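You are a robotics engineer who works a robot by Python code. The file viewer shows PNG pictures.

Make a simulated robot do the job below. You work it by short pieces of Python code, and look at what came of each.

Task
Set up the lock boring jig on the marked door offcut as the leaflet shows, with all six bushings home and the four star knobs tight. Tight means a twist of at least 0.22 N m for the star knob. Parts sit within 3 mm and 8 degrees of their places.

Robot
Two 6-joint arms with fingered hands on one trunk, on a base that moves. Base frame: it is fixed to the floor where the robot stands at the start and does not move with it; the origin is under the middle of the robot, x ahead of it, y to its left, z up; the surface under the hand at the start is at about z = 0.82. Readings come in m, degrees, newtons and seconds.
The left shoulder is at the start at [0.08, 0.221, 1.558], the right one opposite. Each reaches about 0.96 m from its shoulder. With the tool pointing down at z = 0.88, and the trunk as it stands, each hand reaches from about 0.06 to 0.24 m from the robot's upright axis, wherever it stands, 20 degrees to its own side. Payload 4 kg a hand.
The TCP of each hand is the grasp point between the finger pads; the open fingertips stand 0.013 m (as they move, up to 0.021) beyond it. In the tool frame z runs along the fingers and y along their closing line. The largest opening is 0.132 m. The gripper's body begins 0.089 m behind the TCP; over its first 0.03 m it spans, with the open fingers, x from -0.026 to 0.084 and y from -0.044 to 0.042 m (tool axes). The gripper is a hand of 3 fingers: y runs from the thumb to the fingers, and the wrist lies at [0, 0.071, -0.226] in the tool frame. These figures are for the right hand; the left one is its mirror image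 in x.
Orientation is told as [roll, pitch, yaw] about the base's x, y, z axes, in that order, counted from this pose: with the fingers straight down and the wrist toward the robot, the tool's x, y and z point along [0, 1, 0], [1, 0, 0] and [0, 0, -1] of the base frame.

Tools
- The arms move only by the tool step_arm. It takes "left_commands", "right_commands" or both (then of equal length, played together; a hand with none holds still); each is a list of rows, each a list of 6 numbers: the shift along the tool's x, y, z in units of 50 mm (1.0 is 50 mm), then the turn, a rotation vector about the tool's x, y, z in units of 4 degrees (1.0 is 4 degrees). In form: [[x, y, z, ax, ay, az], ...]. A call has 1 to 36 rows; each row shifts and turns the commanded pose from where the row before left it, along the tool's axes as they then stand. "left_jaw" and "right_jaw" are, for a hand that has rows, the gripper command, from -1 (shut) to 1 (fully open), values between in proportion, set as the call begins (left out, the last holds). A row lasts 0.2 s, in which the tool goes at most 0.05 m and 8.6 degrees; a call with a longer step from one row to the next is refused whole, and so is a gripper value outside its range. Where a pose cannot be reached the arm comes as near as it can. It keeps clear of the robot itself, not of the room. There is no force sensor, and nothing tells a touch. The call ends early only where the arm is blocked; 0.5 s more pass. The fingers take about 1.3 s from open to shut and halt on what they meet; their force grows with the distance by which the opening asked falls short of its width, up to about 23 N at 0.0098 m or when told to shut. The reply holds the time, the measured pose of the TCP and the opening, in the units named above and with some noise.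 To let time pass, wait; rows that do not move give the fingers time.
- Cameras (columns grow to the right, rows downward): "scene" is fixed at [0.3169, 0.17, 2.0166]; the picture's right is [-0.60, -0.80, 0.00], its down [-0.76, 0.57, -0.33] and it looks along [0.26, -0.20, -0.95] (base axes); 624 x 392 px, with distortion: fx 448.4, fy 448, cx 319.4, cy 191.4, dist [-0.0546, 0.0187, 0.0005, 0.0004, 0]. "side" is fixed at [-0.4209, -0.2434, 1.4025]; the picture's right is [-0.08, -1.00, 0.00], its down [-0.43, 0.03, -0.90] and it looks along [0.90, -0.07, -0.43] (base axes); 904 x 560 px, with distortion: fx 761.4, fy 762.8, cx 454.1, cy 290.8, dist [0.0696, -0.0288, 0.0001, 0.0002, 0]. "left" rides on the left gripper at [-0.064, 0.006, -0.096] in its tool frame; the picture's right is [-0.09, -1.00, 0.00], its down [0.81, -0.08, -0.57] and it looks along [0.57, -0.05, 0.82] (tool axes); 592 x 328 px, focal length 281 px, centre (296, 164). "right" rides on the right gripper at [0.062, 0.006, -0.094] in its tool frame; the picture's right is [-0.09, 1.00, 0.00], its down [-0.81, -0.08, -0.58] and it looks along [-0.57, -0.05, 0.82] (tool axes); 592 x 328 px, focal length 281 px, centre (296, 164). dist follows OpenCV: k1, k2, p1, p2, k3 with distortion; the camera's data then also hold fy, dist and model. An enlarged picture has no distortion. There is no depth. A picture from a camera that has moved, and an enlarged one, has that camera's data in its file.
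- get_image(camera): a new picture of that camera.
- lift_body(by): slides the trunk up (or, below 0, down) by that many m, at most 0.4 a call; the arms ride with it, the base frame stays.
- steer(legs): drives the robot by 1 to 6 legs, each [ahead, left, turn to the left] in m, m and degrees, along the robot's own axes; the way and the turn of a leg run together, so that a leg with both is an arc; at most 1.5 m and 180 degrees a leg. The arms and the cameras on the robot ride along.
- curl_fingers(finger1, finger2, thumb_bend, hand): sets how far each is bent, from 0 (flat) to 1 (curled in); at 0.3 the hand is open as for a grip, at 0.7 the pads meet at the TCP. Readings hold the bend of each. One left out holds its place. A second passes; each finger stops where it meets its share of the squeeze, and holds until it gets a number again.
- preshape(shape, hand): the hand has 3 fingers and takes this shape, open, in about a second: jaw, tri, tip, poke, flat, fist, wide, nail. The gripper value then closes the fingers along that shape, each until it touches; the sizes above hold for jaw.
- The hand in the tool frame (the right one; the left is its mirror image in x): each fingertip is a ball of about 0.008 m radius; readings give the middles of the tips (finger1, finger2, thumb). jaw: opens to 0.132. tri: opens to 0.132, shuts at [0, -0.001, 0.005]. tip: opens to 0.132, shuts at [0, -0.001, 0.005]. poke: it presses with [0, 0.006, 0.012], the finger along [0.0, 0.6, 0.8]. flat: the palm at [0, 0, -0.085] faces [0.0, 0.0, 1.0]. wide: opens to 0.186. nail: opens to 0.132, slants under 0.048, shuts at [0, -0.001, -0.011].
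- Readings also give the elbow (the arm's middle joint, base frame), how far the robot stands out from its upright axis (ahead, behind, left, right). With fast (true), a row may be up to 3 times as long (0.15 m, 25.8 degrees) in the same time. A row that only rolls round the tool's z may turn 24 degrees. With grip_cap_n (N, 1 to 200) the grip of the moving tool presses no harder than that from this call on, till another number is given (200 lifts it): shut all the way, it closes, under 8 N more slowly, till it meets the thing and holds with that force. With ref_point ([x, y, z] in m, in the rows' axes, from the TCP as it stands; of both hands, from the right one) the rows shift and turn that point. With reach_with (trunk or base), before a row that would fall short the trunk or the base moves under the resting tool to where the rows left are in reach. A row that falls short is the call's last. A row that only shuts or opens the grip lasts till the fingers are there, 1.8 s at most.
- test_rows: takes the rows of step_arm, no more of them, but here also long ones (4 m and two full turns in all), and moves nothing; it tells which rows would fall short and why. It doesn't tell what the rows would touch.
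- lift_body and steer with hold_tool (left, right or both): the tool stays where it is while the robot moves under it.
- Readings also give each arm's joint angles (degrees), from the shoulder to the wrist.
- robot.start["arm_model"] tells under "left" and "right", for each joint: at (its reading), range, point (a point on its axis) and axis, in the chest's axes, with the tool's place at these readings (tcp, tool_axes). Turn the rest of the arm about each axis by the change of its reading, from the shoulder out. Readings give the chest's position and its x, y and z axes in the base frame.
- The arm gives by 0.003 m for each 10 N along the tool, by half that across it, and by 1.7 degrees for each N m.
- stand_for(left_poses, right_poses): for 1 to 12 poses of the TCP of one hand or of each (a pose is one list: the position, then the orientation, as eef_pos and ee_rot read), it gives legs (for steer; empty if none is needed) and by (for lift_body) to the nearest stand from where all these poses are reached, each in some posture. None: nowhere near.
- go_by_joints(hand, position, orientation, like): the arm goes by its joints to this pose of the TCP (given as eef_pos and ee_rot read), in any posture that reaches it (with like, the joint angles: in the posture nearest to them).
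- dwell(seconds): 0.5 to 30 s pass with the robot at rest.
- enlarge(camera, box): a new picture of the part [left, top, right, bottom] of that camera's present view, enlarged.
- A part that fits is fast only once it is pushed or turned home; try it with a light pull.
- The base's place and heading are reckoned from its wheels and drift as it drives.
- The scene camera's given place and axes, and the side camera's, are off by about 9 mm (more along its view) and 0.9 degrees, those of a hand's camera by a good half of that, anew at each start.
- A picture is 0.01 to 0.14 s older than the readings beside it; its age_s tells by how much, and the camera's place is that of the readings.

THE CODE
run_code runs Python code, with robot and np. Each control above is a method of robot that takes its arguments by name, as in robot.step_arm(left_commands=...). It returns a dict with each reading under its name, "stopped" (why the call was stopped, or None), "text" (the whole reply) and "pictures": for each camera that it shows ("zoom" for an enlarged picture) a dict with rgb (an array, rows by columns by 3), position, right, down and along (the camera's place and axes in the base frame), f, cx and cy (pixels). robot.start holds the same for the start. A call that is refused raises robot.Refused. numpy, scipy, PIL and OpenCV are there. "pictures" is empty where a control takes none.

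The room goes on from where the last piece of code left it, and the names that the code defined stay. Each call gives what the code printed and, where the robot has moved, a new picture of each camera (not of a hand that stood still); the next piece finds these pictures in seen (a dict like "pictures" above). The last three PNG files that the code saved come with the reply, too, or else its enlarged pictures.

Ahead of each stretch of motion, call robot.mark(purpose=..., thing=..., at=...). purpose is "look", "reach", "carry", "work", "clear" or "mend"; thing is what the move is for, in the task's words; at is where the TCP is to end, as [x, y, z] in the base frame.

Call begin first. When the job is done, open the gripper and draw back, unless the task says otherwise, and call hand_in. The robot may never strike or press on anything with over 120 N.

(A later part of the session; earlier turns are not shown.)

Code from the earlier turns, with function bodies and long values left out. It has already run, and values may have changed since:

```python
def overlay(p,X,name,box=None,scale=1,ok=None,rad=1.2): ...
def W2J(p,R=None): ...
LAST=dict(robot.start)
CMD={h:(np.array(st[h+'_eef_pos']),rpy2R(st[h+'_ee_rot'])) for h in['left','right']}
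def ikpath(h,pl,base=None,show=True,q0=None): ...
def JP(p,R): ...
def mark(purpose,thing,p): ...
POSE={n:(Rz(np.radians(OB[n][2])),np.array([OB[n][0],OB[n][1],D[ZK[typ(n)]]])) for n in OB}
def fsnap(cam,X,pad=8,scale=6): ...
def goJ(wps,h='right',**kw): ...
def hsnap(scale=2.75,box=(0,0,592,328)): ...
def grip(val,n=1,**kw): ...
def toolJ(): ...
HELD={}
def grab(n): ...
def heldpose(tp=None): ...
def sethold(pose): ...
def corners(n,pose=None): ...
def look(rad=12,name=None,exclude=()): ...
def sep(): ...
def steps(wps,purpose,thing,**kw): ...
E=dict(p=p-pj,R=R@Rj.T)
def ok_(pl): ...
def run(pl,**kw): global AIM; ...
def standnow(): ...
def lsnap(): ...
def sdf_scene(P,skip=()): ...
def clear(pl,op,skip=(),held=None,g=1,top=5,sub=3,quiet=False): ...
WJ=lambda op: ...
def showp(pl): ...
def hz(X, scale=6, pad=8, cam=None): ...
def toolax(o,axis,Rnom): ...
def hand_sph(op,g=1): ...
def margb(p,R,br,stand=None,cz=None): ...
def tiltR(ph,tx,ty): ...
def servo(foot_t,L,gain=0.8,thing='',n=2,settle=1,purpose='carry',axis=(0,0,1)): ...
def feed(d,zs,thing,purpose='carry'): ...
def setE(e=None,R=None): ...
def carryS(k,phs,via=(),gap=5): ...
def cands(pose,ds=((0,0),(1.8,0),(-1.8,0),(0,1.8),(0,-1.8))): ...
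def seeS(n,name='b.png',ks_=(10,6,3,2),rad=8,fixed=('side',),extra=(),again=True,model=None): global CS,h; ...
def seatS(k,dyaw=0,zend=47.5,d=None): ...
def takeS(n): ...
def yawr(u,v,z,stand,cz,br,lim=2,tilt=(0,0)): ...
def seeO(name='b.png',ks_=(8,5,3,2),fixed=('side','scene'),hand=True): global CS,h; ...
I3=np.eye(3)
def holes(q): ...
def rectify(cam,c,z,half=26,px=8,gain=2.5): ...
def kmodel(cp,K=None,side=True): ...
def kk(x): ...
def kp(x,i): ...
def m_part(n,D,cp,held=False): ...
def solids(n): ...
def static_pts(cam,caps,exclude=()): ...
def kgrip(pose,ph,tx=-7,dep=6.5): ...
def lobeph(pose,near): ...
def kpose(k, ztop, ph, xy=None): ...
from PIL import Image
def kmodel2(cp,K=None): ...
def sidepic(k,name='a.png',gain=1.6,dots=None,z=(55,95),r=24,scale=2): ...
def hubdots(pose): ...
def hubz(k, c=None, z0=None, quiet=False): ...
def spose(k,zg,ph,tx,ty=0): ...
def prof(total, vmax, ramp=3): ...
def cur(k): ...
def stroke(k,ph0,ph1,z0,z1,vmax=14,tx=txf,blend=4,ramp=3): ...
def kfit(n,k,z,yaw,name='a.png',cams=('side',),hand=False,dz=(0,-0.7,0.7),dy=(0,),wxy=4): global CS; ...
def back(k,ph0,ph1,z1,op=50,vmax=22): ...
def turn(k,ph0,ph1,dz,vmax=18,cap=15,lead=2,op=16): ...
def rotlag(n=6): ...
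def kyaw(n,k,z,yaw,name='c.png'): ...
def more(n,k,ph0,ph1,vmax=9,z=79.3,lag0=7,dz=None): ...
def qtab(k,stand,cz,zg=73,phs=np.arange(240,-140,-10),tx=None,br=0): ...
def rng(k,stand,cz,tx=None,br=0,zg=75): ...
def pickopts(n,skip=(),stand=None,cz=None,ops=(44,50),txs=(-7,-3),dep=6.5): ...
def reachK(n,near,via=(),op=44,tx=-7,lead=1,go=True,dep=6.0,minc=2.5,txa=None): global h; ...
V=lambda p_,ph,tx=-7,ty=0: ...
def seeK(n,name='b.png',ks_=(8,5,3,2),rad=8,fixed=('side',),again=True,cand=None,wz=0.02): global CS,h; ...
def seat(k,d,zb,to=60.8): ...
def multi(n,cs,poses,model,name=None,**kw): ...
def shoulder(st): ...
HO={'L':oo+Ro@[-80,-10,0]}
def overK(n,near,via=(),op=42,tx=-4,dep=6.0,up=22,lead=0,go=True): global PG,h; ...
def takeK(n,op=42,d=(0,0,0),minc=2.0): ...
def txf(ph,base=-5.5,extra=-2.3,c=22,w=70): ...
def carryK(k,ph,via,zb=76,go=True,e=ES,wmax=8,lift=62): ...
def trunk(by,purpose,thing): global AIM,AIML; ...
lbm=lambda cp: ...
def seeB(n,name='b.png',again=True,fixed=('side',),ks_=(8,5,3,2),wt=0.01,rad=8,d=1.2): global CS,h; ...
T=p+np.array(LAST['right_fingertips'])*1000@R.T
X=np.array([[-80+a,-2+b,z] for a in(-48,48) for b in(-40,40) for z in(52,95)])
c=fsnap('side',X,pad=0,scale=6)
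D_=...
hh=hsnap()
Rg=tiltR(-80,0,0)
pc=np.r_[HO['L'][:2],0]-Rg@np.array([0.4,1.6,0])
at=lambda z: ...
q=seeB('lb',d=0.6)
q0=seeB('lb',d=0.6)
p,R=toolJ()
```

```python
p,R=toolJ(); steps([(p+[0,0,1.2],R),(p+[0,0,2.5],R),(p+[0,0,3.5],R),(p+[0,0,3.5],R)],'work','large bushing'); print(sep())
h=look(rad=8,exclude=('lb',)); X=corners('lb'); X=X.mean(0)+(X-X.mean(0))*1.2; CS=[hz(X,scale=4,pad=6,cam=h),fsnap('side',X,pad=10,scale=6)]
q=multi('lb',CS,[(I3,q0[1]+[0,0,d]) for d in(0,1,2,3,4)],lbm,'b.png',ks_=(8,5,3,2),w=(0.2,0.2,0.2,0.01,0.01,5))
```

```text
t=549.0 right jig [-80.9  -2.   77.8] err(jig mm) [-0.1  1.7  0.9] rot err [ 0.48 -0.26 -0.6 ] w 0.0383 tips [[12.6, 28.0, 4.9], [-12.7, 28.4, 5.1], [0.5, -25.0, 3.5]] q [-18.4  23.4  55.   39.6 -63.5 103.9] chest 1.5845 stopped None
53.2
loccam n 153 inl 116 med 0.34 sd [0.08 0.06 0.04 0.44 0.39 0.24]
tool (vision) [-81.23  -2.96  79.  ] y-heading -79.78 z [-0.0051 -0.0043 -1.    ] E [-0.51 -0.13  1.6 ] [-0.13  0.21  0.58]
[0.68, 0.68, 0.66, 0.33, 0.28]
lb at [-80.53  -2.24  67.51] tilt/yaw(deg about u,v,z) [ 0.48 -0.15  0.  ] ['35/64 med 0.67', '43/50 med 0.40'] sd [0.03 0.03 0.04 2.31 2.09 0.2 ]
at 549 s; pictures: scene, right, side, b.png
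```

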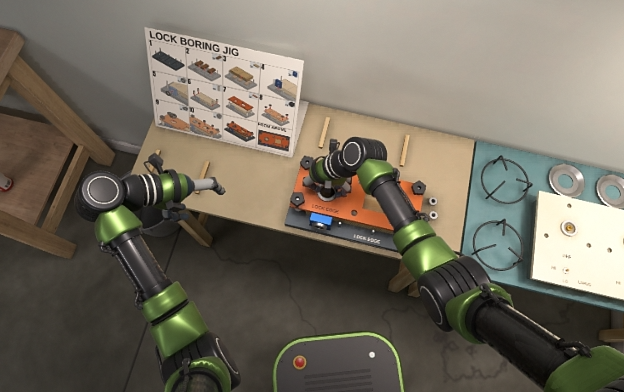

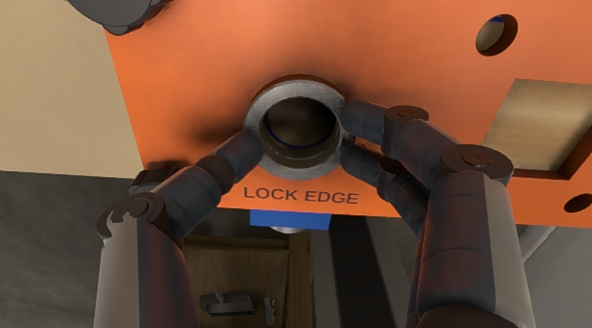

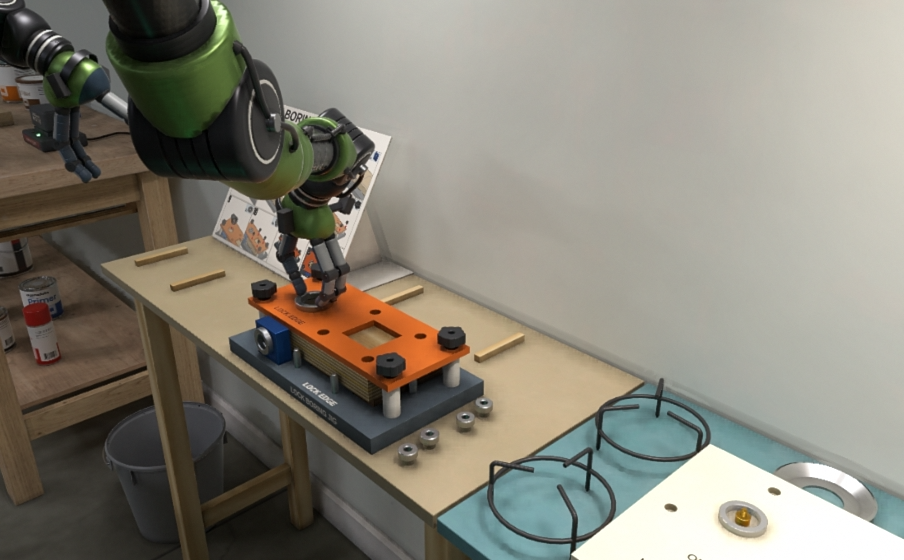

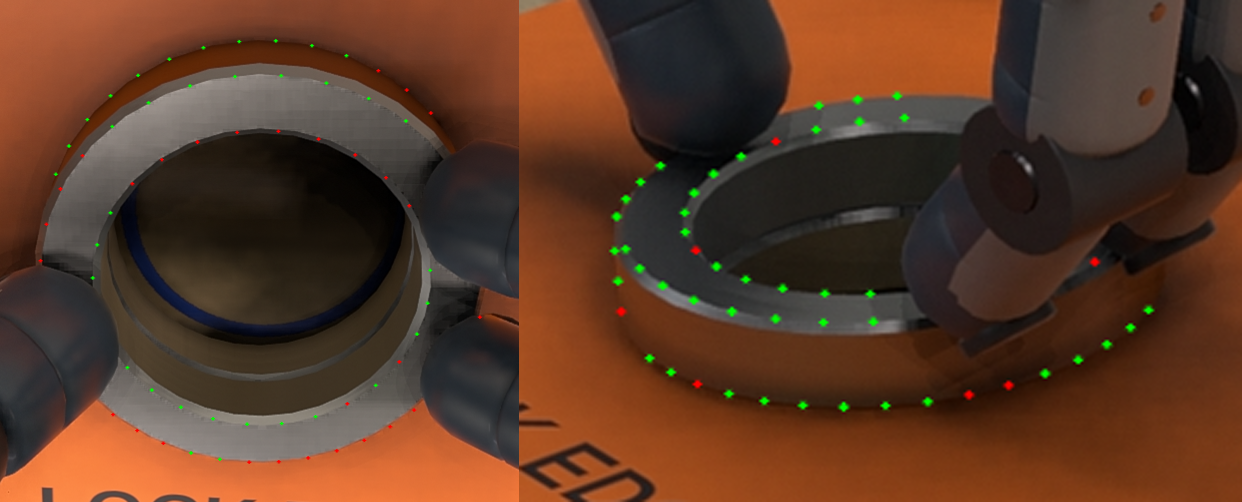

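```python
POSE['lb']=(I3,np.array([-80.5,-2.25,67.35])); st=standnow()
def bgrip(n,ph,dep=3.5,tx=0,ty=0):
    R=tiltR(ph,tx,ty); return POSE[n][1]+[0,0,-dep]-R@np.array([0.3,-1.2,4.6]),R
for n,skip in(('b1',()),('b4',()),('b2',('b1',)),('b3',('b4',))):
    o=[]
    for ph in range(-165,200,15):
        pg,R=bgrip(n,ph); a=clear([JP(pg+[0,0,60],R),JP(pg,R)],30,skip=(n,'table')+skip,top=3,quiet=True); a=[x for x in a if x[0]!='table'][0]
        m=min(margb(pg+[0,0,z],R,0,st,1.584) for z in(0,60)); o.append('%d:%s %.0f m%d'%(ph,a[0],a[1][0],m))
    print(n,' | '.join(o))
Image.fromarray(np.zeros((8,8,3),np.uint8)).save('a.png')
```

```text
b1 -165:b2 -5 m-6 | -150:b2 -1 m6 | -135:k2 -2 m8 | -120:k2 -10 m10 | -105:k2 -10 m12 | -90:o -1 m15 | -75:base 3 m18 | -60:base 6 m14 | -45:b2 -0 m6 | -30:b2 -7 m1 | -15:b2 -8 m-3 | 0:b2 -7 m-5 | 15:b2 -6 m-6 | 30:b2 -8 m-5 | 45:b2 -7 m-2 | 60:o -10 m1 | 75:k2 -8 m7 | 90:o -10 m14 | 105:o -1 m19 | 120:base -1 m19 | 135:base 1 m19 | 150:b2 5 m17 | 165:b2 -1 m14 | 180:b2 -5 m11 | 195:b2 -5 m-6
b4 -165:b3 -5 m-1 | -150:b3 -8 m21 | -135:b3 -7 m20 | -120:o -5 m18 | -105:o -16 m15 | -90:k3 -18 m12 | -75:k3 -17 m8 | -60:o -11 m1 | -45:o -6 m-99 | -30:o 3 m-99 | -15:b3 -0 m-99 | 0:b3 -4 m-99 | 15:b3 -4 m-99 | 30:b3 -1 m-99 | 45:o -5 m-99 | 60:o -12 m-99 | 75:k3 -15 m-99 | 90:k3 -14 m5 | 105:k3 -15 m10 | 120:k3 -14 m14 | 135:o -12 m17 | 150:b3 -6 m19 | 165:b3 -8 m20 | 180:b3 -6 m11 | 195:b3 -5 m-1
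b2 -165:b3 12 m-5 | -150:o 5 m12 | -135:o -5 m14 | -120:o -10 m16 | -105:o -14 m18 | -90:o -16 m21 | -75:k2 -17 m23 | -60:k2 -10 m15 | -45:o -1 m8 | -30:b3 5 m2 | -15:b3 6 m-1 | 0:k2 5 m-3 | 15:b3 5 m-4 | 30:o -3 m-3 | 45:o -10 m0 | 60:o -12 m3 | 75:k2 -14 m9 | 90:k2 -14 m16 | 105:k2 -14 m24 | 120:k2 -14 m21 | 135:o -11 m18 | 150:o -1 m15 | 165:base 6 m13 | 180:b3 9 m12 | 195:b3 12 m-5
b3 -165:b2 5 m-1 | -150:b2 6 m21 | -135:k3 -4 m22 | -120:k3 -9 m23 | -105:o -10 m21 | -90:o -11 m19 | -75:o -10 m16 | -60:o -8 m13 | -45:o -1 m10 | -30:k3 5 m5 | -15:k3 5 m2 | 0:k3 7 m-1 | 15:k3 10 m-99 | 30:k3 -0 m0 | 45:k3 -6 m4 | 60:o -10 m8 | 75:o -12 m11 | 90:o -11 m14 | 105:o -12 m17 | 120:o -11 m20 | 135:o -6 m22 | 150:o 2 m23 | 165:b2 6 m21 | 180:b2 7 m11 | 195:b2 5 m-1
at 549 s; pictures: a.png
```

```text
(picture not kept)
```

```python
def bgrip(n,ph,tx=0,ty=0,dep=3.5,cy=-2.4):
    R=tiltR(ph,tx,ty); return POSE[n][1]+[0,0,-dep]-R@np.array([0.0,cy,4.6]),R
def bcl(n,ph,tx,ty,op,skip,hs=(0,6,14,30,60)):
    pg,R=bgrip(n,ph,tx,ty); S=hand_sph(op); P=np.vstack([pg+[0,0,z]+S[:,:3]@R.T for z in hs]); r=np.tile(S[:,3],len(hs))
    d={k:(v-r).min() for k,v in sdf_scene(P,skip).items() if k not in('table',)}; own=d.pop(n); k=min(d,key=d.get); return d[k],k,own
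gone=()
for n in('b1','b2','b3','b4'):
    res_=[]
    for ph in list(range(-150,-20,10))+list(range(120,190,10)):
        b_=None
        for tx in(-8,-4,0,4,8):
            for ty in(-10,-5,0,5,10):
                c,k,own=bcl(n,ph,tx,ty,26,gone); s=min(c,8)-0.12*abs(tx)-0.08*abs(ty)
                if b_ is None or s>b_[0]: b_=(s,c,k,own,tx,ty)
        pg,R=bgrip(n,ph,b_[4],b_[5]); m=min(margb(pg+[0,0,z],R,0,st,1.584) for z in(0,60))
        if b_[1]>2: res_.append('%d(%d,%d):%s %.1f own %.1f m%d'%(ph,b_[4],b_[5],b_[2],b_[1],b_[3],m))
    print(n,' | '.join(res_)); gone+=(n,)
Image.fromarray(np.zeros((8,8,3),np.uint8)).save('a.png')
```

```text
b1 -140(8,0):b2 4.6 own -0.6 m4 | -130(8,-10):k2 6.8 own -0.6 m10 | -90(8,10):base 8.3 own -0.6 m10 | -80(8,5):base 8.9 own -0.6 m15 | -70(4,0):base 8.0 own -0.5 m17 | -60(0,0):b2 6.3 own -0.4 m14 | 120(-8,-10):base 4.8 own -0.6 m13 | 130(-8,-10):base 5.9 own -0.6 m11 | 140(-8,-10):base 7.7 own -0.6 m9 | 150(0,-10):b2 6.5 own -0.4 m12 | 160(8,0):b2 3.4 own -0.6 m20
b2 -150(0,-5):o 9.2 own -0.4 m13 | -140(8,-10):o 9.9 own -0.6 m13 | -130(8,-10):o 3.5 own -0.6 m16 | -50(8,10):o 4.5 own -0.6 m9 | -40(0,10):b3 9.2 own -0.4 m9 | -30(-8,0):b3 8.6 own -0.6 m7 | 140(-8,-10):base 2.3 own -0.6 m14 | 150(-8,-10):base 4.8 own -0.6 m14 | 160(-8,-10):base 8.0 own -0.6 m14 | 170(0,0):base 9.2 own -0.4 m13 | 180(0,0):b3 10.7 own -0.4 m12
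b3 -150(8,0):b4 2.3 own -0.6 m17 | -140(8,0):b4 4.9 own -0.6 m18 | -130(8,-10):k3 5.6 own -0.6 m21 | -60(8,10):o 2.6 own -0.6 m13 | -50(4,10):b4 3.2 own -0.5 m13 | 130(-8,-10):o 4.2 own -0.6 m23 | 140(-8,-10):base 6.9 own -0.6 m22 | 150(0,-10):base 7.5 own -0.4 m19 | 160(8,0):b4 4.6 own -0.6 m19 | 170(8,0):b4 2.0 own -0.6 m17
b4 -150(0,0):base 10.8 own -0.4 m21 | -140(0,-5):base 7.9 own -0.4 m19 | -130(8,-10):base 8.1 own -0.6 m15 | -120(8,-10):o 4.1 own -0.6 m12 | -40(8,10):o 8.0 own -0.6 m-99 | -30(0,10):o 10.9 own -0.4 m-99 | 150(-8,-10):base 2.9 own -0.6 m20 | 160(-8,-10):base 6.1 own -0.6 m20 | 170(0,-5):base 8.2 own -0.4 m22 | 180(0,0):base 12.2 own -0.4 m11
at 549 s; pictures: a.png
```

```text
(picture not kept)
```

```python
def bgrip(n,ph,tx=0,ty=0,dep=3.5,cy=1.8,cx=0.0):
    R=tiltR(ph,tx,ty); return POSE[n][1]+[0,0,-dep]-R@np.array([cx,cy,4.6]),R
gone=()
for n in('b1','b2','b3','b4'):
    res_=[]
    for ph in list(range(-150,-20,10))+list(range(120,190,10)):
        b_=None
        for tx in(-8,-4,0,4,8):
            for ty in(-10,-5,0,5,10):
                c,k,own=bcl(n,ph,tx,ty,27,gone); s=min(c,7)-0.2*abs(tx)-0.12*abs(ty)
                if b_ is None or s>b_[0]: b_=(s,c,k,own,tx,ty)
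        pg,R=bgrip(n,ph,b_[4],b_[5]); m=min(margb(pg+[0,0,z],R,0,st,1.584) for z in(0,60))
        if b_[1]>3: res_.append('%d(%d,%d):%s %.1f own %.1f m%d'%(ph,b_[4],b_[5],b_[2],b_[1],b_[3],m))
    print(n,' | '.join(res_)); gone+=(n,)
for k in('s1','s2','s3','s4'):
    o=[]
    for ph in list(range(-150,-20,15))+list(range(120,190,15)):
        R=tiltR(ph,0,0); pt=HO[k]+[0,0,15]; a=clear([JP(pt+[0,0,30],R),JP(pt,R)],30,skip=('o','w','base','b1','b2','b3','b4'),top=1,quiet=True)[0]
        o.append('%d:%s %.0f m%d'%(ph,a[0],a[1][0],min(margb(pt+[0,0,z],R,0,st,1.584) for z in(0,35))))
    print(k,' | '.join(o))
Image.fromarray(np.zeros((8,8,3),np.uint8)).save('a.png')
```

```text
b1 -130(8,-10):k2 4.2 own 2.5 m11 | -90(8,10):base 4.7 own 2.5 m10 | -80(8,0):base 5.2 own 2.9 m18 | -70(8,0):base 6.4 own 2.9 m15 | -60(4,0):b2 5.3 own 3.0 m12 | 120(-8,-10):base 7.3 own 2.7 m12 | 130(-8,-5):base 7.1 own 2.8 m12 | 140(0,-10):base 7.4 own 2.9 m14 | 150(0,0):b2 4.6 own 3.1 m17
b2 -150(0,-5):o 7.0 own 3.0 m14 | -140(8,-10):o 7.2 own 2.5 m14 | -40(0,5):o 6.5 own 3.0 m7 | -30(0,0):b3 7.8 own 3.1 m2 | 140(-8,-10):base 4.4 own 2.7 m14 | 150(-4,-10):base 5.8 own 2.9 m13 | 160(0,-5):base 7.0 own 3.0 m12 | 170(0,0):b3 7.1 own 3.1 m13 | 180(0,0):b3 7.1 own 3.1 m13
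b3 120(-8,-10):o 4.0 own 2.7 m23 | 130(-8,-10):o 7.2 own 2.7 m23 | 140(-4,-10):base 7.8 own 2.9 m21 | 150(0,-5):b4 6.3 own 3.0 m21
b4 -150(0,0):base 8.7 own 3.1 m21 | -140(8,0):base 7.2 own 2.9 m21 | -130(8,-5):base 4.5 own 2.7 m18 | -40(8,10):o 5.2 own 2.5 m-99 | -30(0,10):o 8.7 own 2.9 m-99 | 150(-4,-10):base 4.0 own 2.9 m21 | 160(0,-10):base 6.1 own 2.9 m22 | 170(0,0):base 7.9 own 3.1 m21 | 180(0,0):base 12.2 own 3.1 m11
s1 -150:lb 30 m6 | -135:lb 25 m0 | -120:lb 23 m21 | -105:lb 23 m27 | -90:lb 27 m28 | -75:bl 29 m26 | -60:bl 29 m24 | -45:bl 32 m18 | -30:pins 33 m11 | 120:bl 30 m16 | 135:bl 27 m24 | 150:bl 28 m26 | 165:bl 31 m28 | 180:pins 33 m29
s2 -150:pins 39 m-2 | -135:pins 38 m9 | -120:pins 38 m22 | -105:pins 40 m21 | -90:lb 34 m18 | -75:lb 30 m15 | -60:lb 27 m11 | -45:lb 28 m6 | -30:lb 33 m-99 | 120:lb 27 m9 | 135:lb 26 m13 | 150:lb 26 m17 | 165:lb 30 m19 | 180:lb 35 m21
s3 -150:k2 1 m-6 | -135:k2 -6 m15 | -120:k2 -10 m18 | -105:k2 -8 m20 | -90:k2 -7 m22 | -75:k2 -10 m25 | -60:k2 -8 m18 | -45:k2 -2 m9 | -30:k2 6 m2 | 120:k2 2 m19 | 135:k2 10 m28 | 150:k2 18 m31 | 165:k2 22 m30 | 180:k2 16 m27
s4 -150:k3 10 m1 | -135:k3 3 m22 | -120:k3 -5 m27 | -105:k3 -8 m26 | -90:k3 -7 m23 | -75:k3 -6 m21 | -60:k3 -8 m18 | -45:k3 -7 m12 | -30:k3 -2 m6 | 120:k3 -4 m21 | 135:k3 2 m23 | 150:k3 10 m25 | 165:k3 18 m27 | 180:k3 24 m26
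at 549 s; pictures: a.png
```

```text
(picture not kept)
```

```python
E0=(-1.8,0.0,0.0); setE((-0.8,-0.3,0.2)); p,R=toolJ()
steps([(p+[0,0,1],R),(p+[0,0,6],R),(p+[0,0,16],R)],'clear','large bushing',right_jaw=WJ(44))
def overB(n,ph,tx,ty,via=(),op=27,up=19,wmax=7,go=True,dep=4.5,e=None,lift=None):
    global h,PG
    setE(e); p,R=toolJ(); PG=bgrip(n,ph,tx,ty,dep,cy=2.2,cx=0.3); pg,Rg=PG
    pl=goJ(([(p+[0,0,lift],R)] if lift else [])+list(via)+[(pg+[0,0,88],Rg),(pg+[0,0,up],Rg)],ease=2.0,wmax=wmax); pl+=[pl[-1]]; ikpath('right',pl); a=clear(pl[1:],op,top=4); assert a[0][1][0]>4; ok_(pl)
    if not go: showp(pl); return
    mark('reach','small bushing',JP(*PG)[0]); run(pl,right_jaw=WJ(op),fast=wmax>8.5); h=look(rad=14,name='a.png')
for ph,ty in((140,-10),(143,-6),(145,-5),(147,-3),(150,0)): print(ph,ty,bcl('b1',ph,0,ty,27,()))
via=[V((-50,-8,112),-45,-8),V((5,-20,120),20,-19),V((75,-38,122),75,-13),V((160,-62,120),128,-3,-3)]
overB('b1',144,0,-6,via,wmax=13,go=False)
```

```text
t=550.1 right jig [-79.7  -3.6  94.1] err(jig mm) [ 1.8 -0.5  0.5] rot err [-0.    0.   -0.36] w 0.045 tips [[11.8, 30.1, 4.1], [-11.8, 30.8, 4.5], [-0.3, -31.2, 4.5]] q [-18.5  22.1  59.5  38.7 -65.9 106.3] chest 1.5834 stopped None
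140 -10 (np.float64(7.440067303703152), 'base', np.float64(2.9371095955649906))
143 -6 (np.float64(7.1217365453255965), 'base', np.float64(3.01131024798131))
145 -5 (np.float64(7.233591816024353), 'b2', np.float64(3.0252874540978887))
147 -3 (np.float64(6.155987316069755), 'b2', np.float64(3.0476523336152717))
150 0 (np.float64(4.550116295809936), 'b2', np.float64(3.0670761042660075))
right 23 rows; q min [ -19.  -14.   58.  -39. -116. -107.] max [ -3.  25. 101.  39. -54. 103.] step 15.0 unreach 0
clear [('b1', (8.6, 20.0, [12, 22, 5])), ('b2', (13.4, 20.0, [0, -22, 4])), ('k2', (14.3, 16.7, [-12, 22, 5])), ('base', (14.6, 21.0, [-12, 22, 5]))]
right hand would fall short: row 12 (row 12: joint 5 at its end (1 is at the shoulder); short by 0.013 m and 9.0 degrees; another posture of the arm reaches the last pose; with reach_with the robot looks for a place from which the rows are in reach)
right fingertips at the last pose, as now bent (base frame): [[0.307, -0.203, 0.852], [0.331, -0.202, 0.855], [0.321, -0.264, 0.854]]
Traceback (most recent call last):
  File "code255", line 11, in <module>
    overB('b1',144,0,-6,via,wmax=13,go=False)
    ~~~~~^^^^^^^^^^^^^^^^^^^^^^^^^^^^^^^^^^^^
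  File "code255", line 6, in overB
    pl=goJ(([(p+[0,0,lift],R)] if lift else [])+list(via)+[(pg+[0,0,88],Rg),(pg+[0,0,up],Rg)],ease=2.0,wmax=wmax); pl+=[pl[-1]]; ikpath('right',pl); a=clear(pl[1:],op,top=4); assert a[0][1][0]>4; ok_(pl)
                                                                                                                                                                                                    ~~~^^^^
  File "code56", line 16, in ok_
    if 'every row' not in t: print(t); raise RuntimeError('out of reach')
                                       ^^^^^^^^^^^^^^^^^^^^^^^^^^^^^^^^^^
RuntimeError: out of reach
at 550 s; pictures: scene, right, side
```

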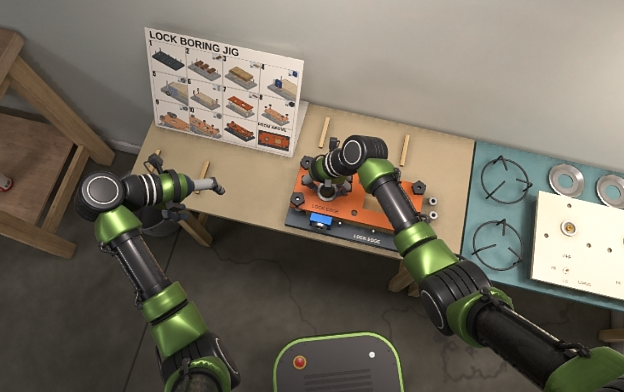

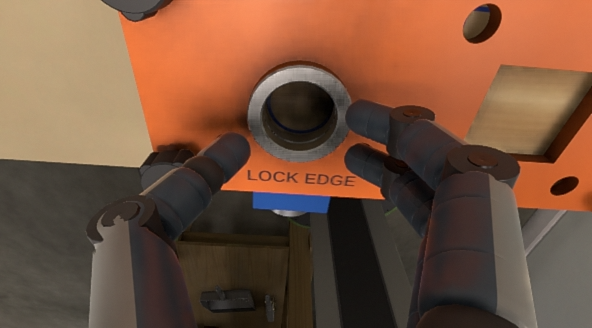

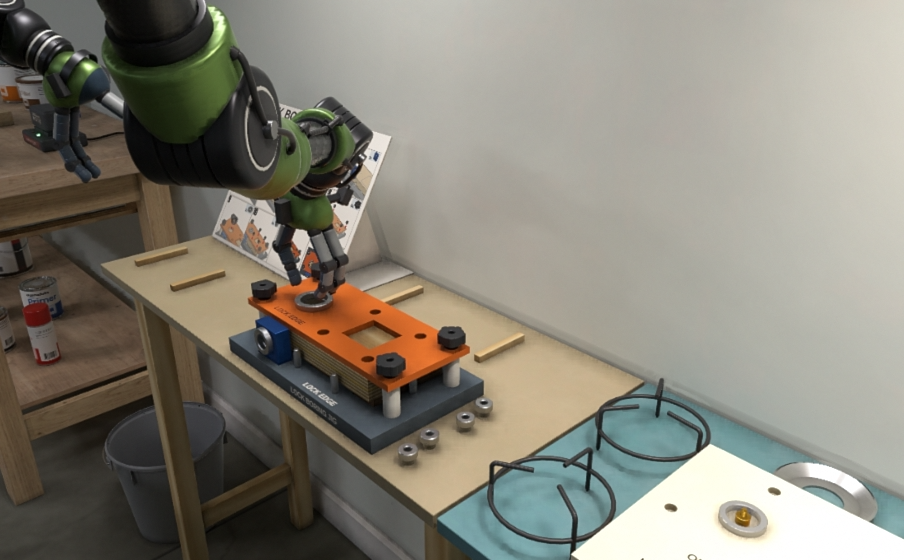

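```python
via=[V((-62,-6,108),-40,-7),V((-25,-14,116),25,-17),V((30,-28,120),85,-14),V((155,-61,120),135,-2,-4)]
overB('b1',144,0,-6,via,wmax=13,go=True)
```

```text
right 23 rows; q min [ -21.  -14.   55.  -39. -113. -107.] max [ -3.  27. 101.  39. -54. 103.] step 15.0 unreach 0
clear [('b1', (8.6, 20.0, [12, 22, 5])), ('b2', (13.4, 20.0, [0, -22, 4])), ('k2', (14.2, 16.7, [-12, 22, 5])), ('base', (14.6, 21.0, [-12, 22, 5]))]
t=555.6 right jig [219.2 -68.8  16.2] err(jig mm) [2.2 2.7 0.9] rot err [ 0.14  0.02 -0.36] w 0.0273 tips [[11.6, 20.9, 5.3], [-12.4, 22.0, 4.8], [-0.1, -23.7, 3.9]] q [  -3.1  -12.5   87.5  -38.7  -53.8 -102. ] chest 1.5834 stopped None
loccam n 231 inl 183 med 0.24 sd [0.15 0.09 0.12 0.53 1.2  0.44]
tool (vision) [217.2  -70.26  16.55] y-heading 144.08 z [-0.081   0.0645 -0.9946] E [-1.68  1.21  1.27] [ 0.3  -0.29  0.44]
at 556 s; pictures: scene, right, side, a.png
```

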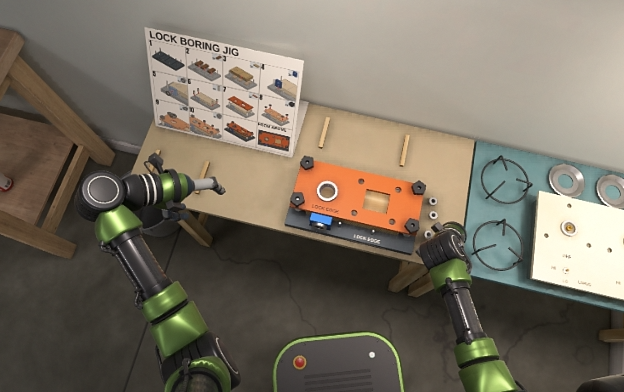

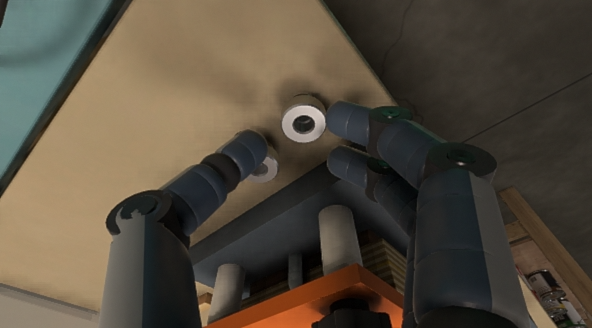

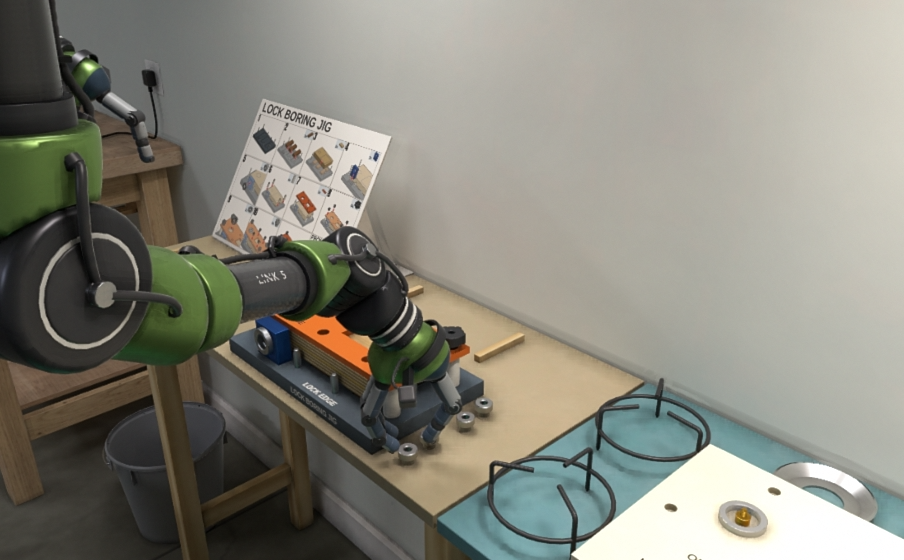

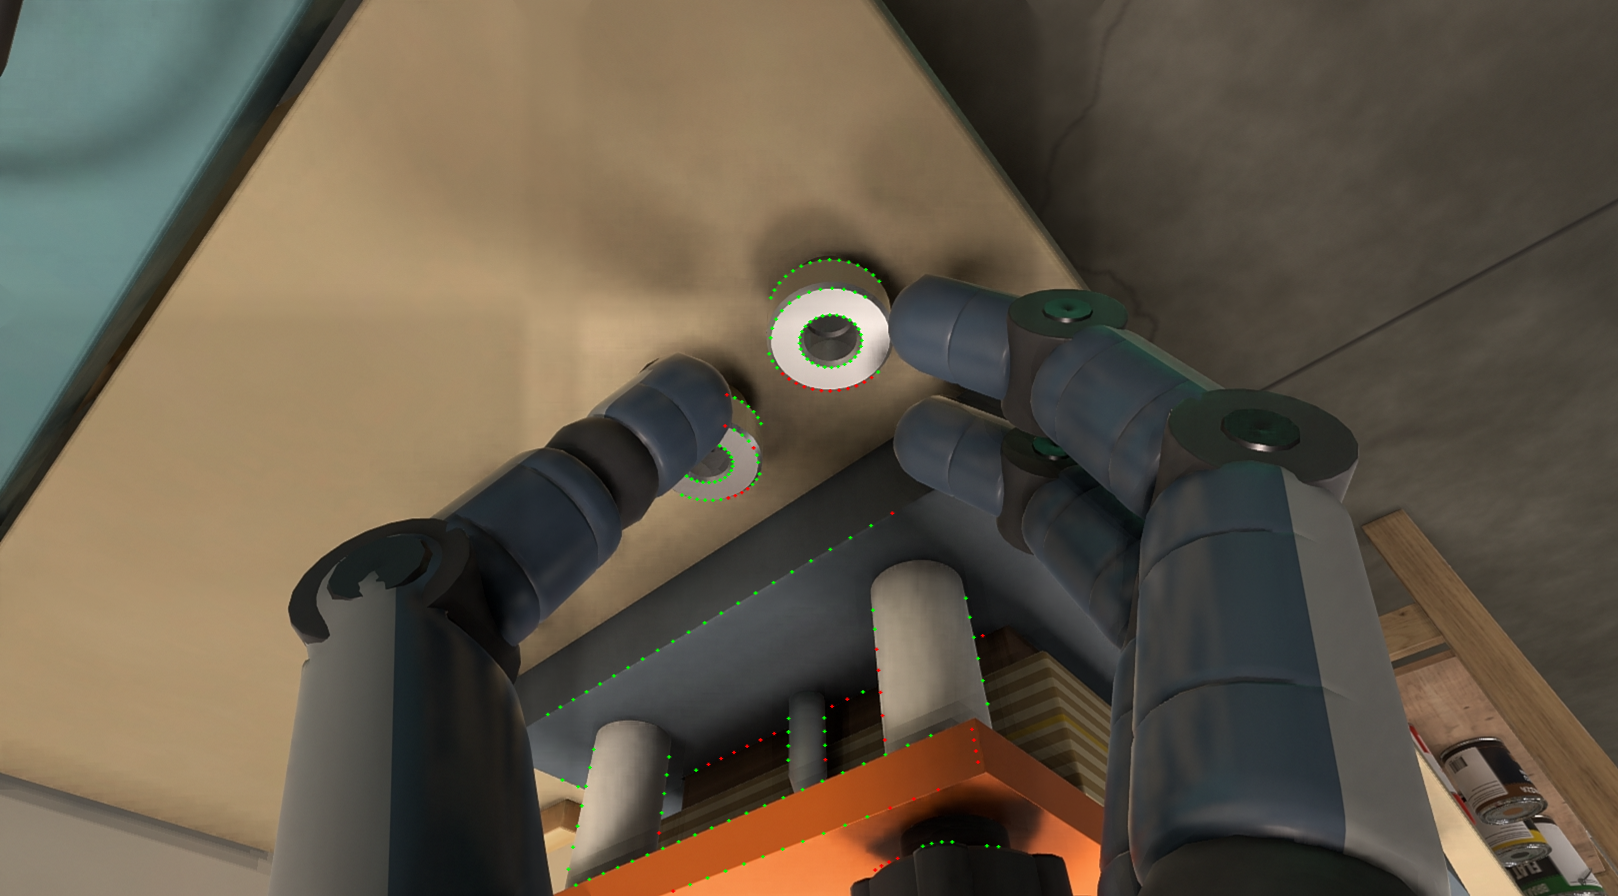

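```python
def takeB(n,op=27,d=(0,0,0),minc=1.5,cap=12):
    p,R=toolJ(); pg,Rg=PG; pg=pg+np.array(d); up=p[2]-pg[2]; e=p-pg; e[2]=0; print('off',e.round(1))
    W=[(pg+e*f+[0,0,z],Rg) for f,z in((0.4,up-4),(0.15,up*0.5),(0.15,3.5),(0.15,0),(0.15,0))]
    a=clear([JP(*w) for w in W],op,top=4); assert a[0][1][0]>minc
    steps(W,'reach','small bushing'); grip(WJ(2),1,grip_cap_n=cap); print('sep',sep())
    q=seeB(n,d=1.0); POSE[n]=q; grab(n); return q
q=takeB('b1')
```

```text
off [0.1 1.2 0. ]
clear [('b1', (2.3, 1.7, [12, 22, 5])), ('table', (5.4, 4.0, [12, 22, 5])), ('base', (7.0, 4.0, [-12, 31, -9])), ('b2', (7.3, 3.0, [0, -25, 0]))]
t=557.0 right jig [217.9 -71.2  -5.1] err(jig mm) [ 0.8  0.1 -1.4] rot err [-0.2   0.4  -0.37] w 0.0273 tips [[11.6, 20.9, 5.3], [-12.4, 22.0, 4.8], [-0.1, -23.7, 3.9]] q [ -3.  -11.4  82.8 -39.9 -50.9 -99.3] chest 1.5835 stopped None
t=558.3 right jig [219.3 -71.5  -5.5] err(jig mm) [ 2.2 -0.2 -1.8] rot err [-0.2   0.4  -0.37] w 0.014 tips [[12.1, 15.4, 5.7], [-12.4, 15.2, 5.6], [0.5, -15.2, 4.4]] q [ -2.9 -11.4  82.7 -40.  -50.8 -99.3] chest 1.5834 stopped None
sep 30.5
loccam n 108 inl 94 med 0.3 sd [0.17 0.2  0.15 1.18 1.14 0.88]
tool (vision) [216.49 -71.84  -5.27] y-heading 143.89 z [-0.0837  0.0658 -0.9943] E [-2.28  0.66 -0.28] [ 0.54 -0.33  0.33]
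[0.7, 0.69, 0.69, 0.68, 0.28]
b1 at [214.74 -74.13  -3.83] tilt/yaw(deg about u,v,z) [ 2.71 -0.62 -0.  ] ['49/79 med 0.54', '64/81 med 0.34'] sd [0.04 0.03 0.06 2.68 2.32 0.2 ]
bottom [214.96 -73.18 -23.81] axis [-0.011 -0.047  0.999] in tool [-0.2  2.9 -1.4]
at 558 s; pictures: scene, right, side, b.png
```

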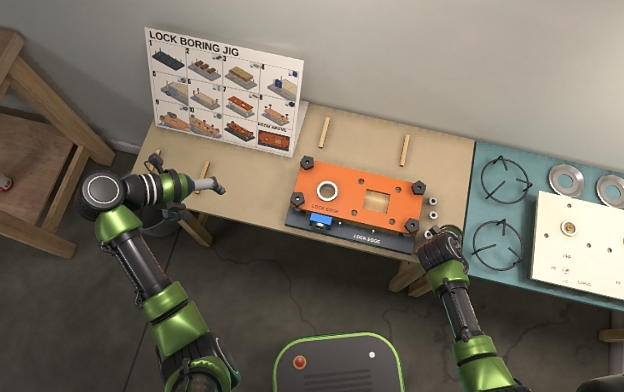

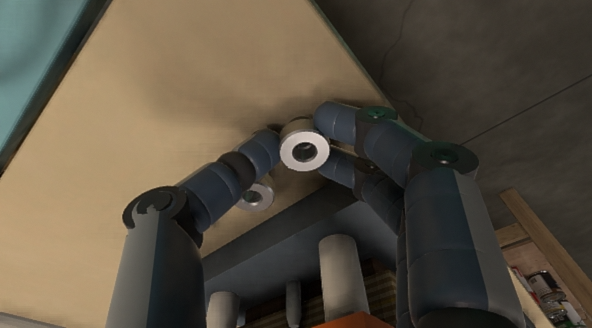

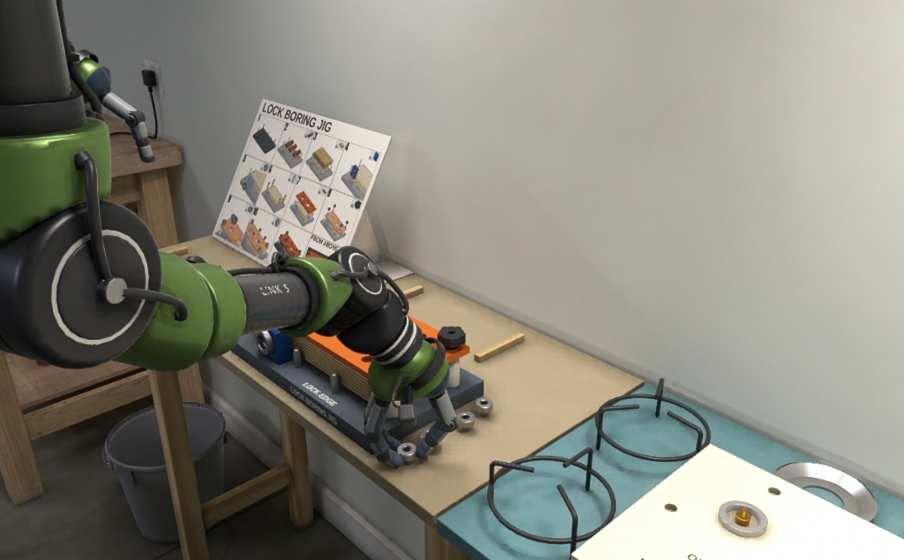

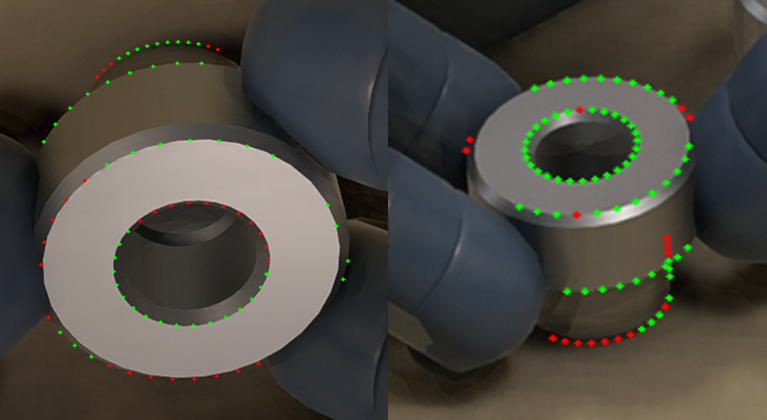

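```python
def carryB(k,ph,via,zb=5.0,go=True,e=(-1.5,0.3,0.0),lift=80):
    n=HELD['n']; p,R=toolJ(); up=[JP(p+[0,0,d],R) for d in(3,12)]; sv=CMD['right']
    pe,Re=toolax(HO[k]+[0,0,zb+20],(0,0,1),tiltR(ph,0,0))
    CMD['right']=up[-1]; pl=up+goJ([(p+[0,0,lift],R)]+list(via)+[(pe+[0,0,24],Re),(pe,Re)],ease=1.5); CMD['right']=sv; pl+=[pl[-1]]
    ikpath('right',pl); a=clear(pl[2:],15,held=n); assert a[0][1][0]>2; ok_(pl)
    if not go: showp(pl); return
    de=np.array(e)-E['p']; pl=[(lambda pr:JP(pr[0]-de*min(1,i/(len(pl)-5)),pr[1]))(W2J(*a)) for i,a in enumerate(pl)]
    mark('carry','small bushing',pl[-1][0]); run(pl); setE(e,E['R']); POSE[n]=heldpose(); print('sep',sep())
carryB('s1',146,[V((180,-72,114),144,0,-6),V((100,-58,114),145,0,-6)],go=True)
q=seeB('b1',d=1.2); print(HO['s1'])
```

```text
right 13 rows; q min [ -28.  -14.   76.  -41.  -79. -108.] max [ -4.   9. 104. -35. -51. -91.] step 8.0 unreach 0
clear [('o', (5.0, 10.0, 'held')), ('k2', (13.4, 3.3, 'held')), ('w', (15.0, 9.0, 'held')), ('b2', (16.9, 0.0, [0, -16, 4])), ('base', (18.8, 0.0, [-12, 16, 5]))]
t=561.3 right jig [  2.6 -40.9  78.6] err(jig mm) [ 1.9 -2.2 -1.8] rot err [-0.59  0.14 -0.56] w 0.0148 tips [[12.5, 15.7, 5.4], [-12.4, 15.2, 5.6], [0.5, -15.2, 4.4]] q [-27.8   8.9  76.1 -37.  -76.8 -91. ] chest 1.5835 stopped None
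sep 30.65
loccam n 328 inl 228 med 0.51 sd [0.07 0.06 0.06 0.42 0.29 0.26]
tool (vision) [ -0.18 -40.74  78.95] y-heading 146.1 z [-0.096   0.0058 -0.9954] E [-3.14 -1.44 -1.73] [ 0.01 -0.28  0.35]
[0.61, 0.6, 0.6, 0.57, 0.51]
b1 at [ -1.79 -43.14  80.72] tilt/yaw(deg about u,v,z) [0.77 1.73 2.25] ['46/79 med 0.29', '51/81 med 0.61'] sd [0.04 0.02 0.05 2.26 1.93 0.2 ]
bottom [ -2.4  -42.88  60.73] axis [ 0.03  -0.013  0.999] in tool [-0.1  3.  -1.6]
[ -0.1864 -41.2832  57.2429]
at 561 s; pictures: scene, right, side, b.png
```

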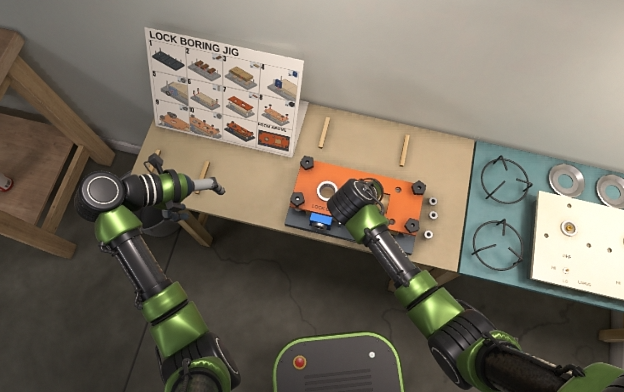

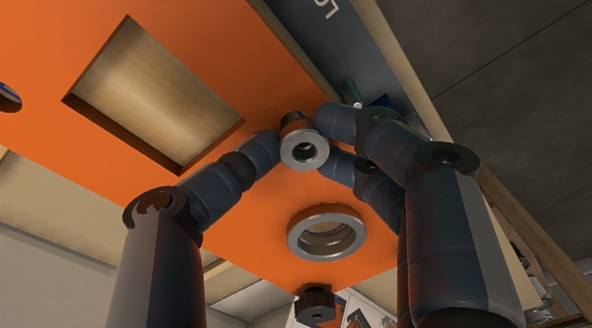

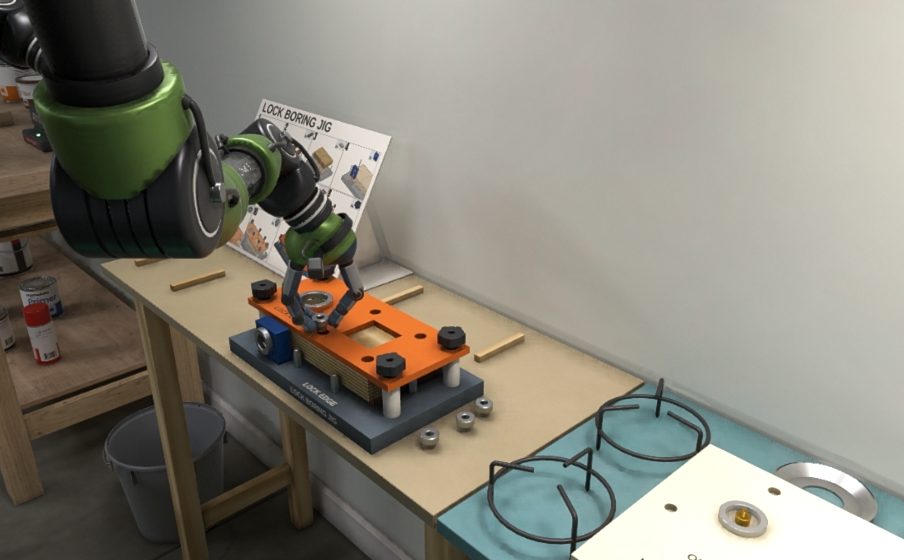

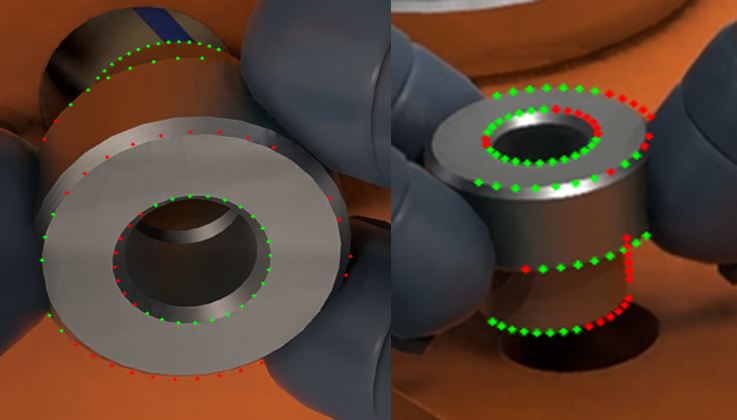

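```python
sethold(q); servo((*HO['s1'][:2],58.2),20,0.85,'small bushing',n=2,settle=1)
q=seeB('b1',d=0.8); print(HO['s1'])
```

```text
in hand [-0.13  2.98 -1.62] [-169.6   55.6    5.5]
t=562.2 right jig [  3.3 -39.4  77.2] err(jig mm) [ 2.2 -0.3  0.7] rot err [-0.27  0.43 -0.69] w 0.0148 tips [[12.5, 15.7, 5.4], [-12.4, 15.2, 5.6], [0.5, -15.2, 4.4]] q [-27.7  10.1  74.3 -37.2 -77.6 -91.8] chest 1.5842 stopped None
loccam n 298 inl 191 med 0.65 sd [0.08 0.08 0.07 0.52 0.33 0.31]
tool (vision) [  1.18 -38.54  76.93] y-heading 146.02 z [-0.0717 -0.0101 -0.9974] E [-3.1  -0.83 -1.25] [-0.17  0.07  0.34]
[0.6, 0.59, 0.59, 0.58, 0.58]
b1 at [ -0.4  -40.95  78.82] tilt/yaw(deg about u,v,z) [0.08 0.17 2.25] ['48/81 med 0.34', '48/81 med 0.61'] sd [0.04 0.02 0.05 2.04 1.8  0.2 ]
bottom [ -0.46 -40.93  58.82] axis [ 0.003 -0.001  1.   ] in tool [-0.1  3.  -1.7]
[ -0.1864 -41.2832  57.2429]
at 562 s; pictures: scene, side, b.png
```

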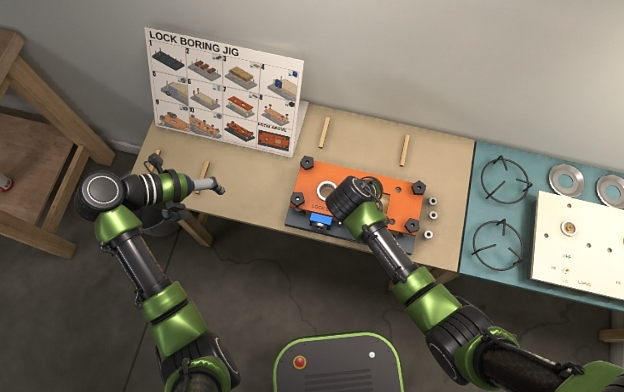

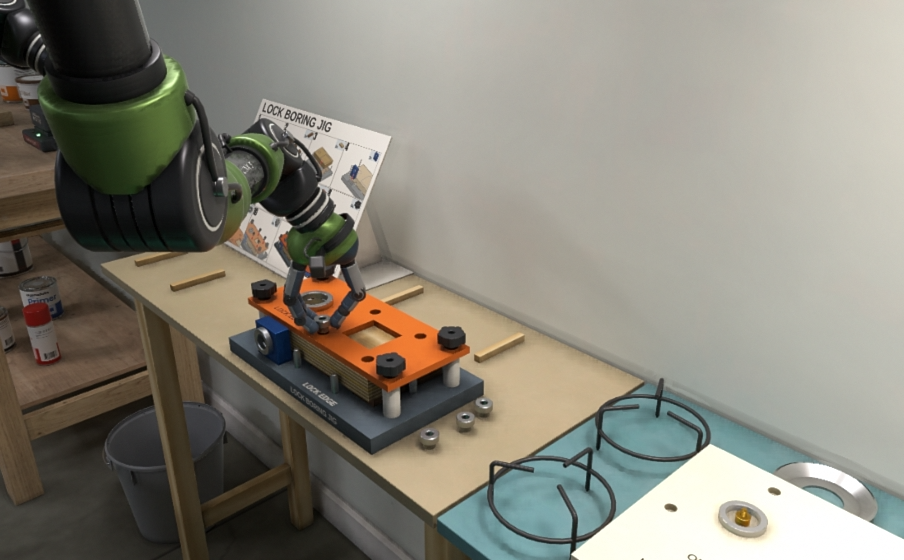

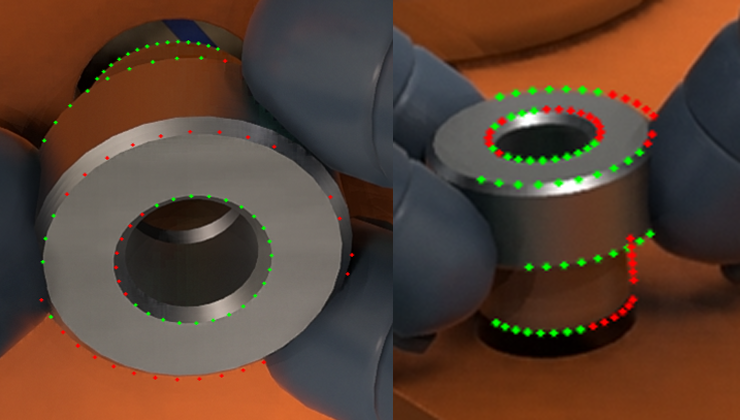

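```python
sethold(q); feed((0.3,-0.45),[1.0,2.5,4.2,4.9,4.9],'small bushing')
q=seeB('b1',d=0.8); print(HO['s1'],sep())
```

```text
in hand [-0.06  2.98 -1.75] [-169.3   55.5    5.6]
t=564.1 right jig [  4.6 -37.6  71.9] err(jig mm) [ 3.1  1.4 -0.2] rot err [-0.23  0.06 -0.69] w 0.014 tips [[10.7, 14.0, 4.4], [-12.2, 14.2, 4.7], [0.1, -12.9, 3.5]] q [-27.5  10.1  73.5 -37.2 -76.8 -91.4] chest 1.5842 stopped None
loccam n 271 inl 153 med 0.53 sd [0.1  0.07 0.1  0.61 0.38 0.49]
tool (vision) [  2.21 -38.4   72.59] y-heading 145.98 z [-0.0722 -0.0108 -0.9973] E [-2.37 -0.24 -0.69] [-0.21  0.1   0.3 ]
[0.71, 0.71, 0.71, 0.71, 0.71]
b1 at [  0.2  -40.67  73.79] tilt/yaw(deg about u,v,z) [-0.84  2.    2.21] ['32/54 med 0.37', '48/58 med 0.43'] sd [0.04 0.03 0.05 3.4  3.13 0.2 ]
bottom [ -0.5  -40.97  53.8 ] axis [0.035 0.015 0.999] in tool [-0.5  3.1 -1. ]
[ -0.1864 -41.2832  57.2429] 27.0
at 564 s; pictures: scene, right, side, b.png
```

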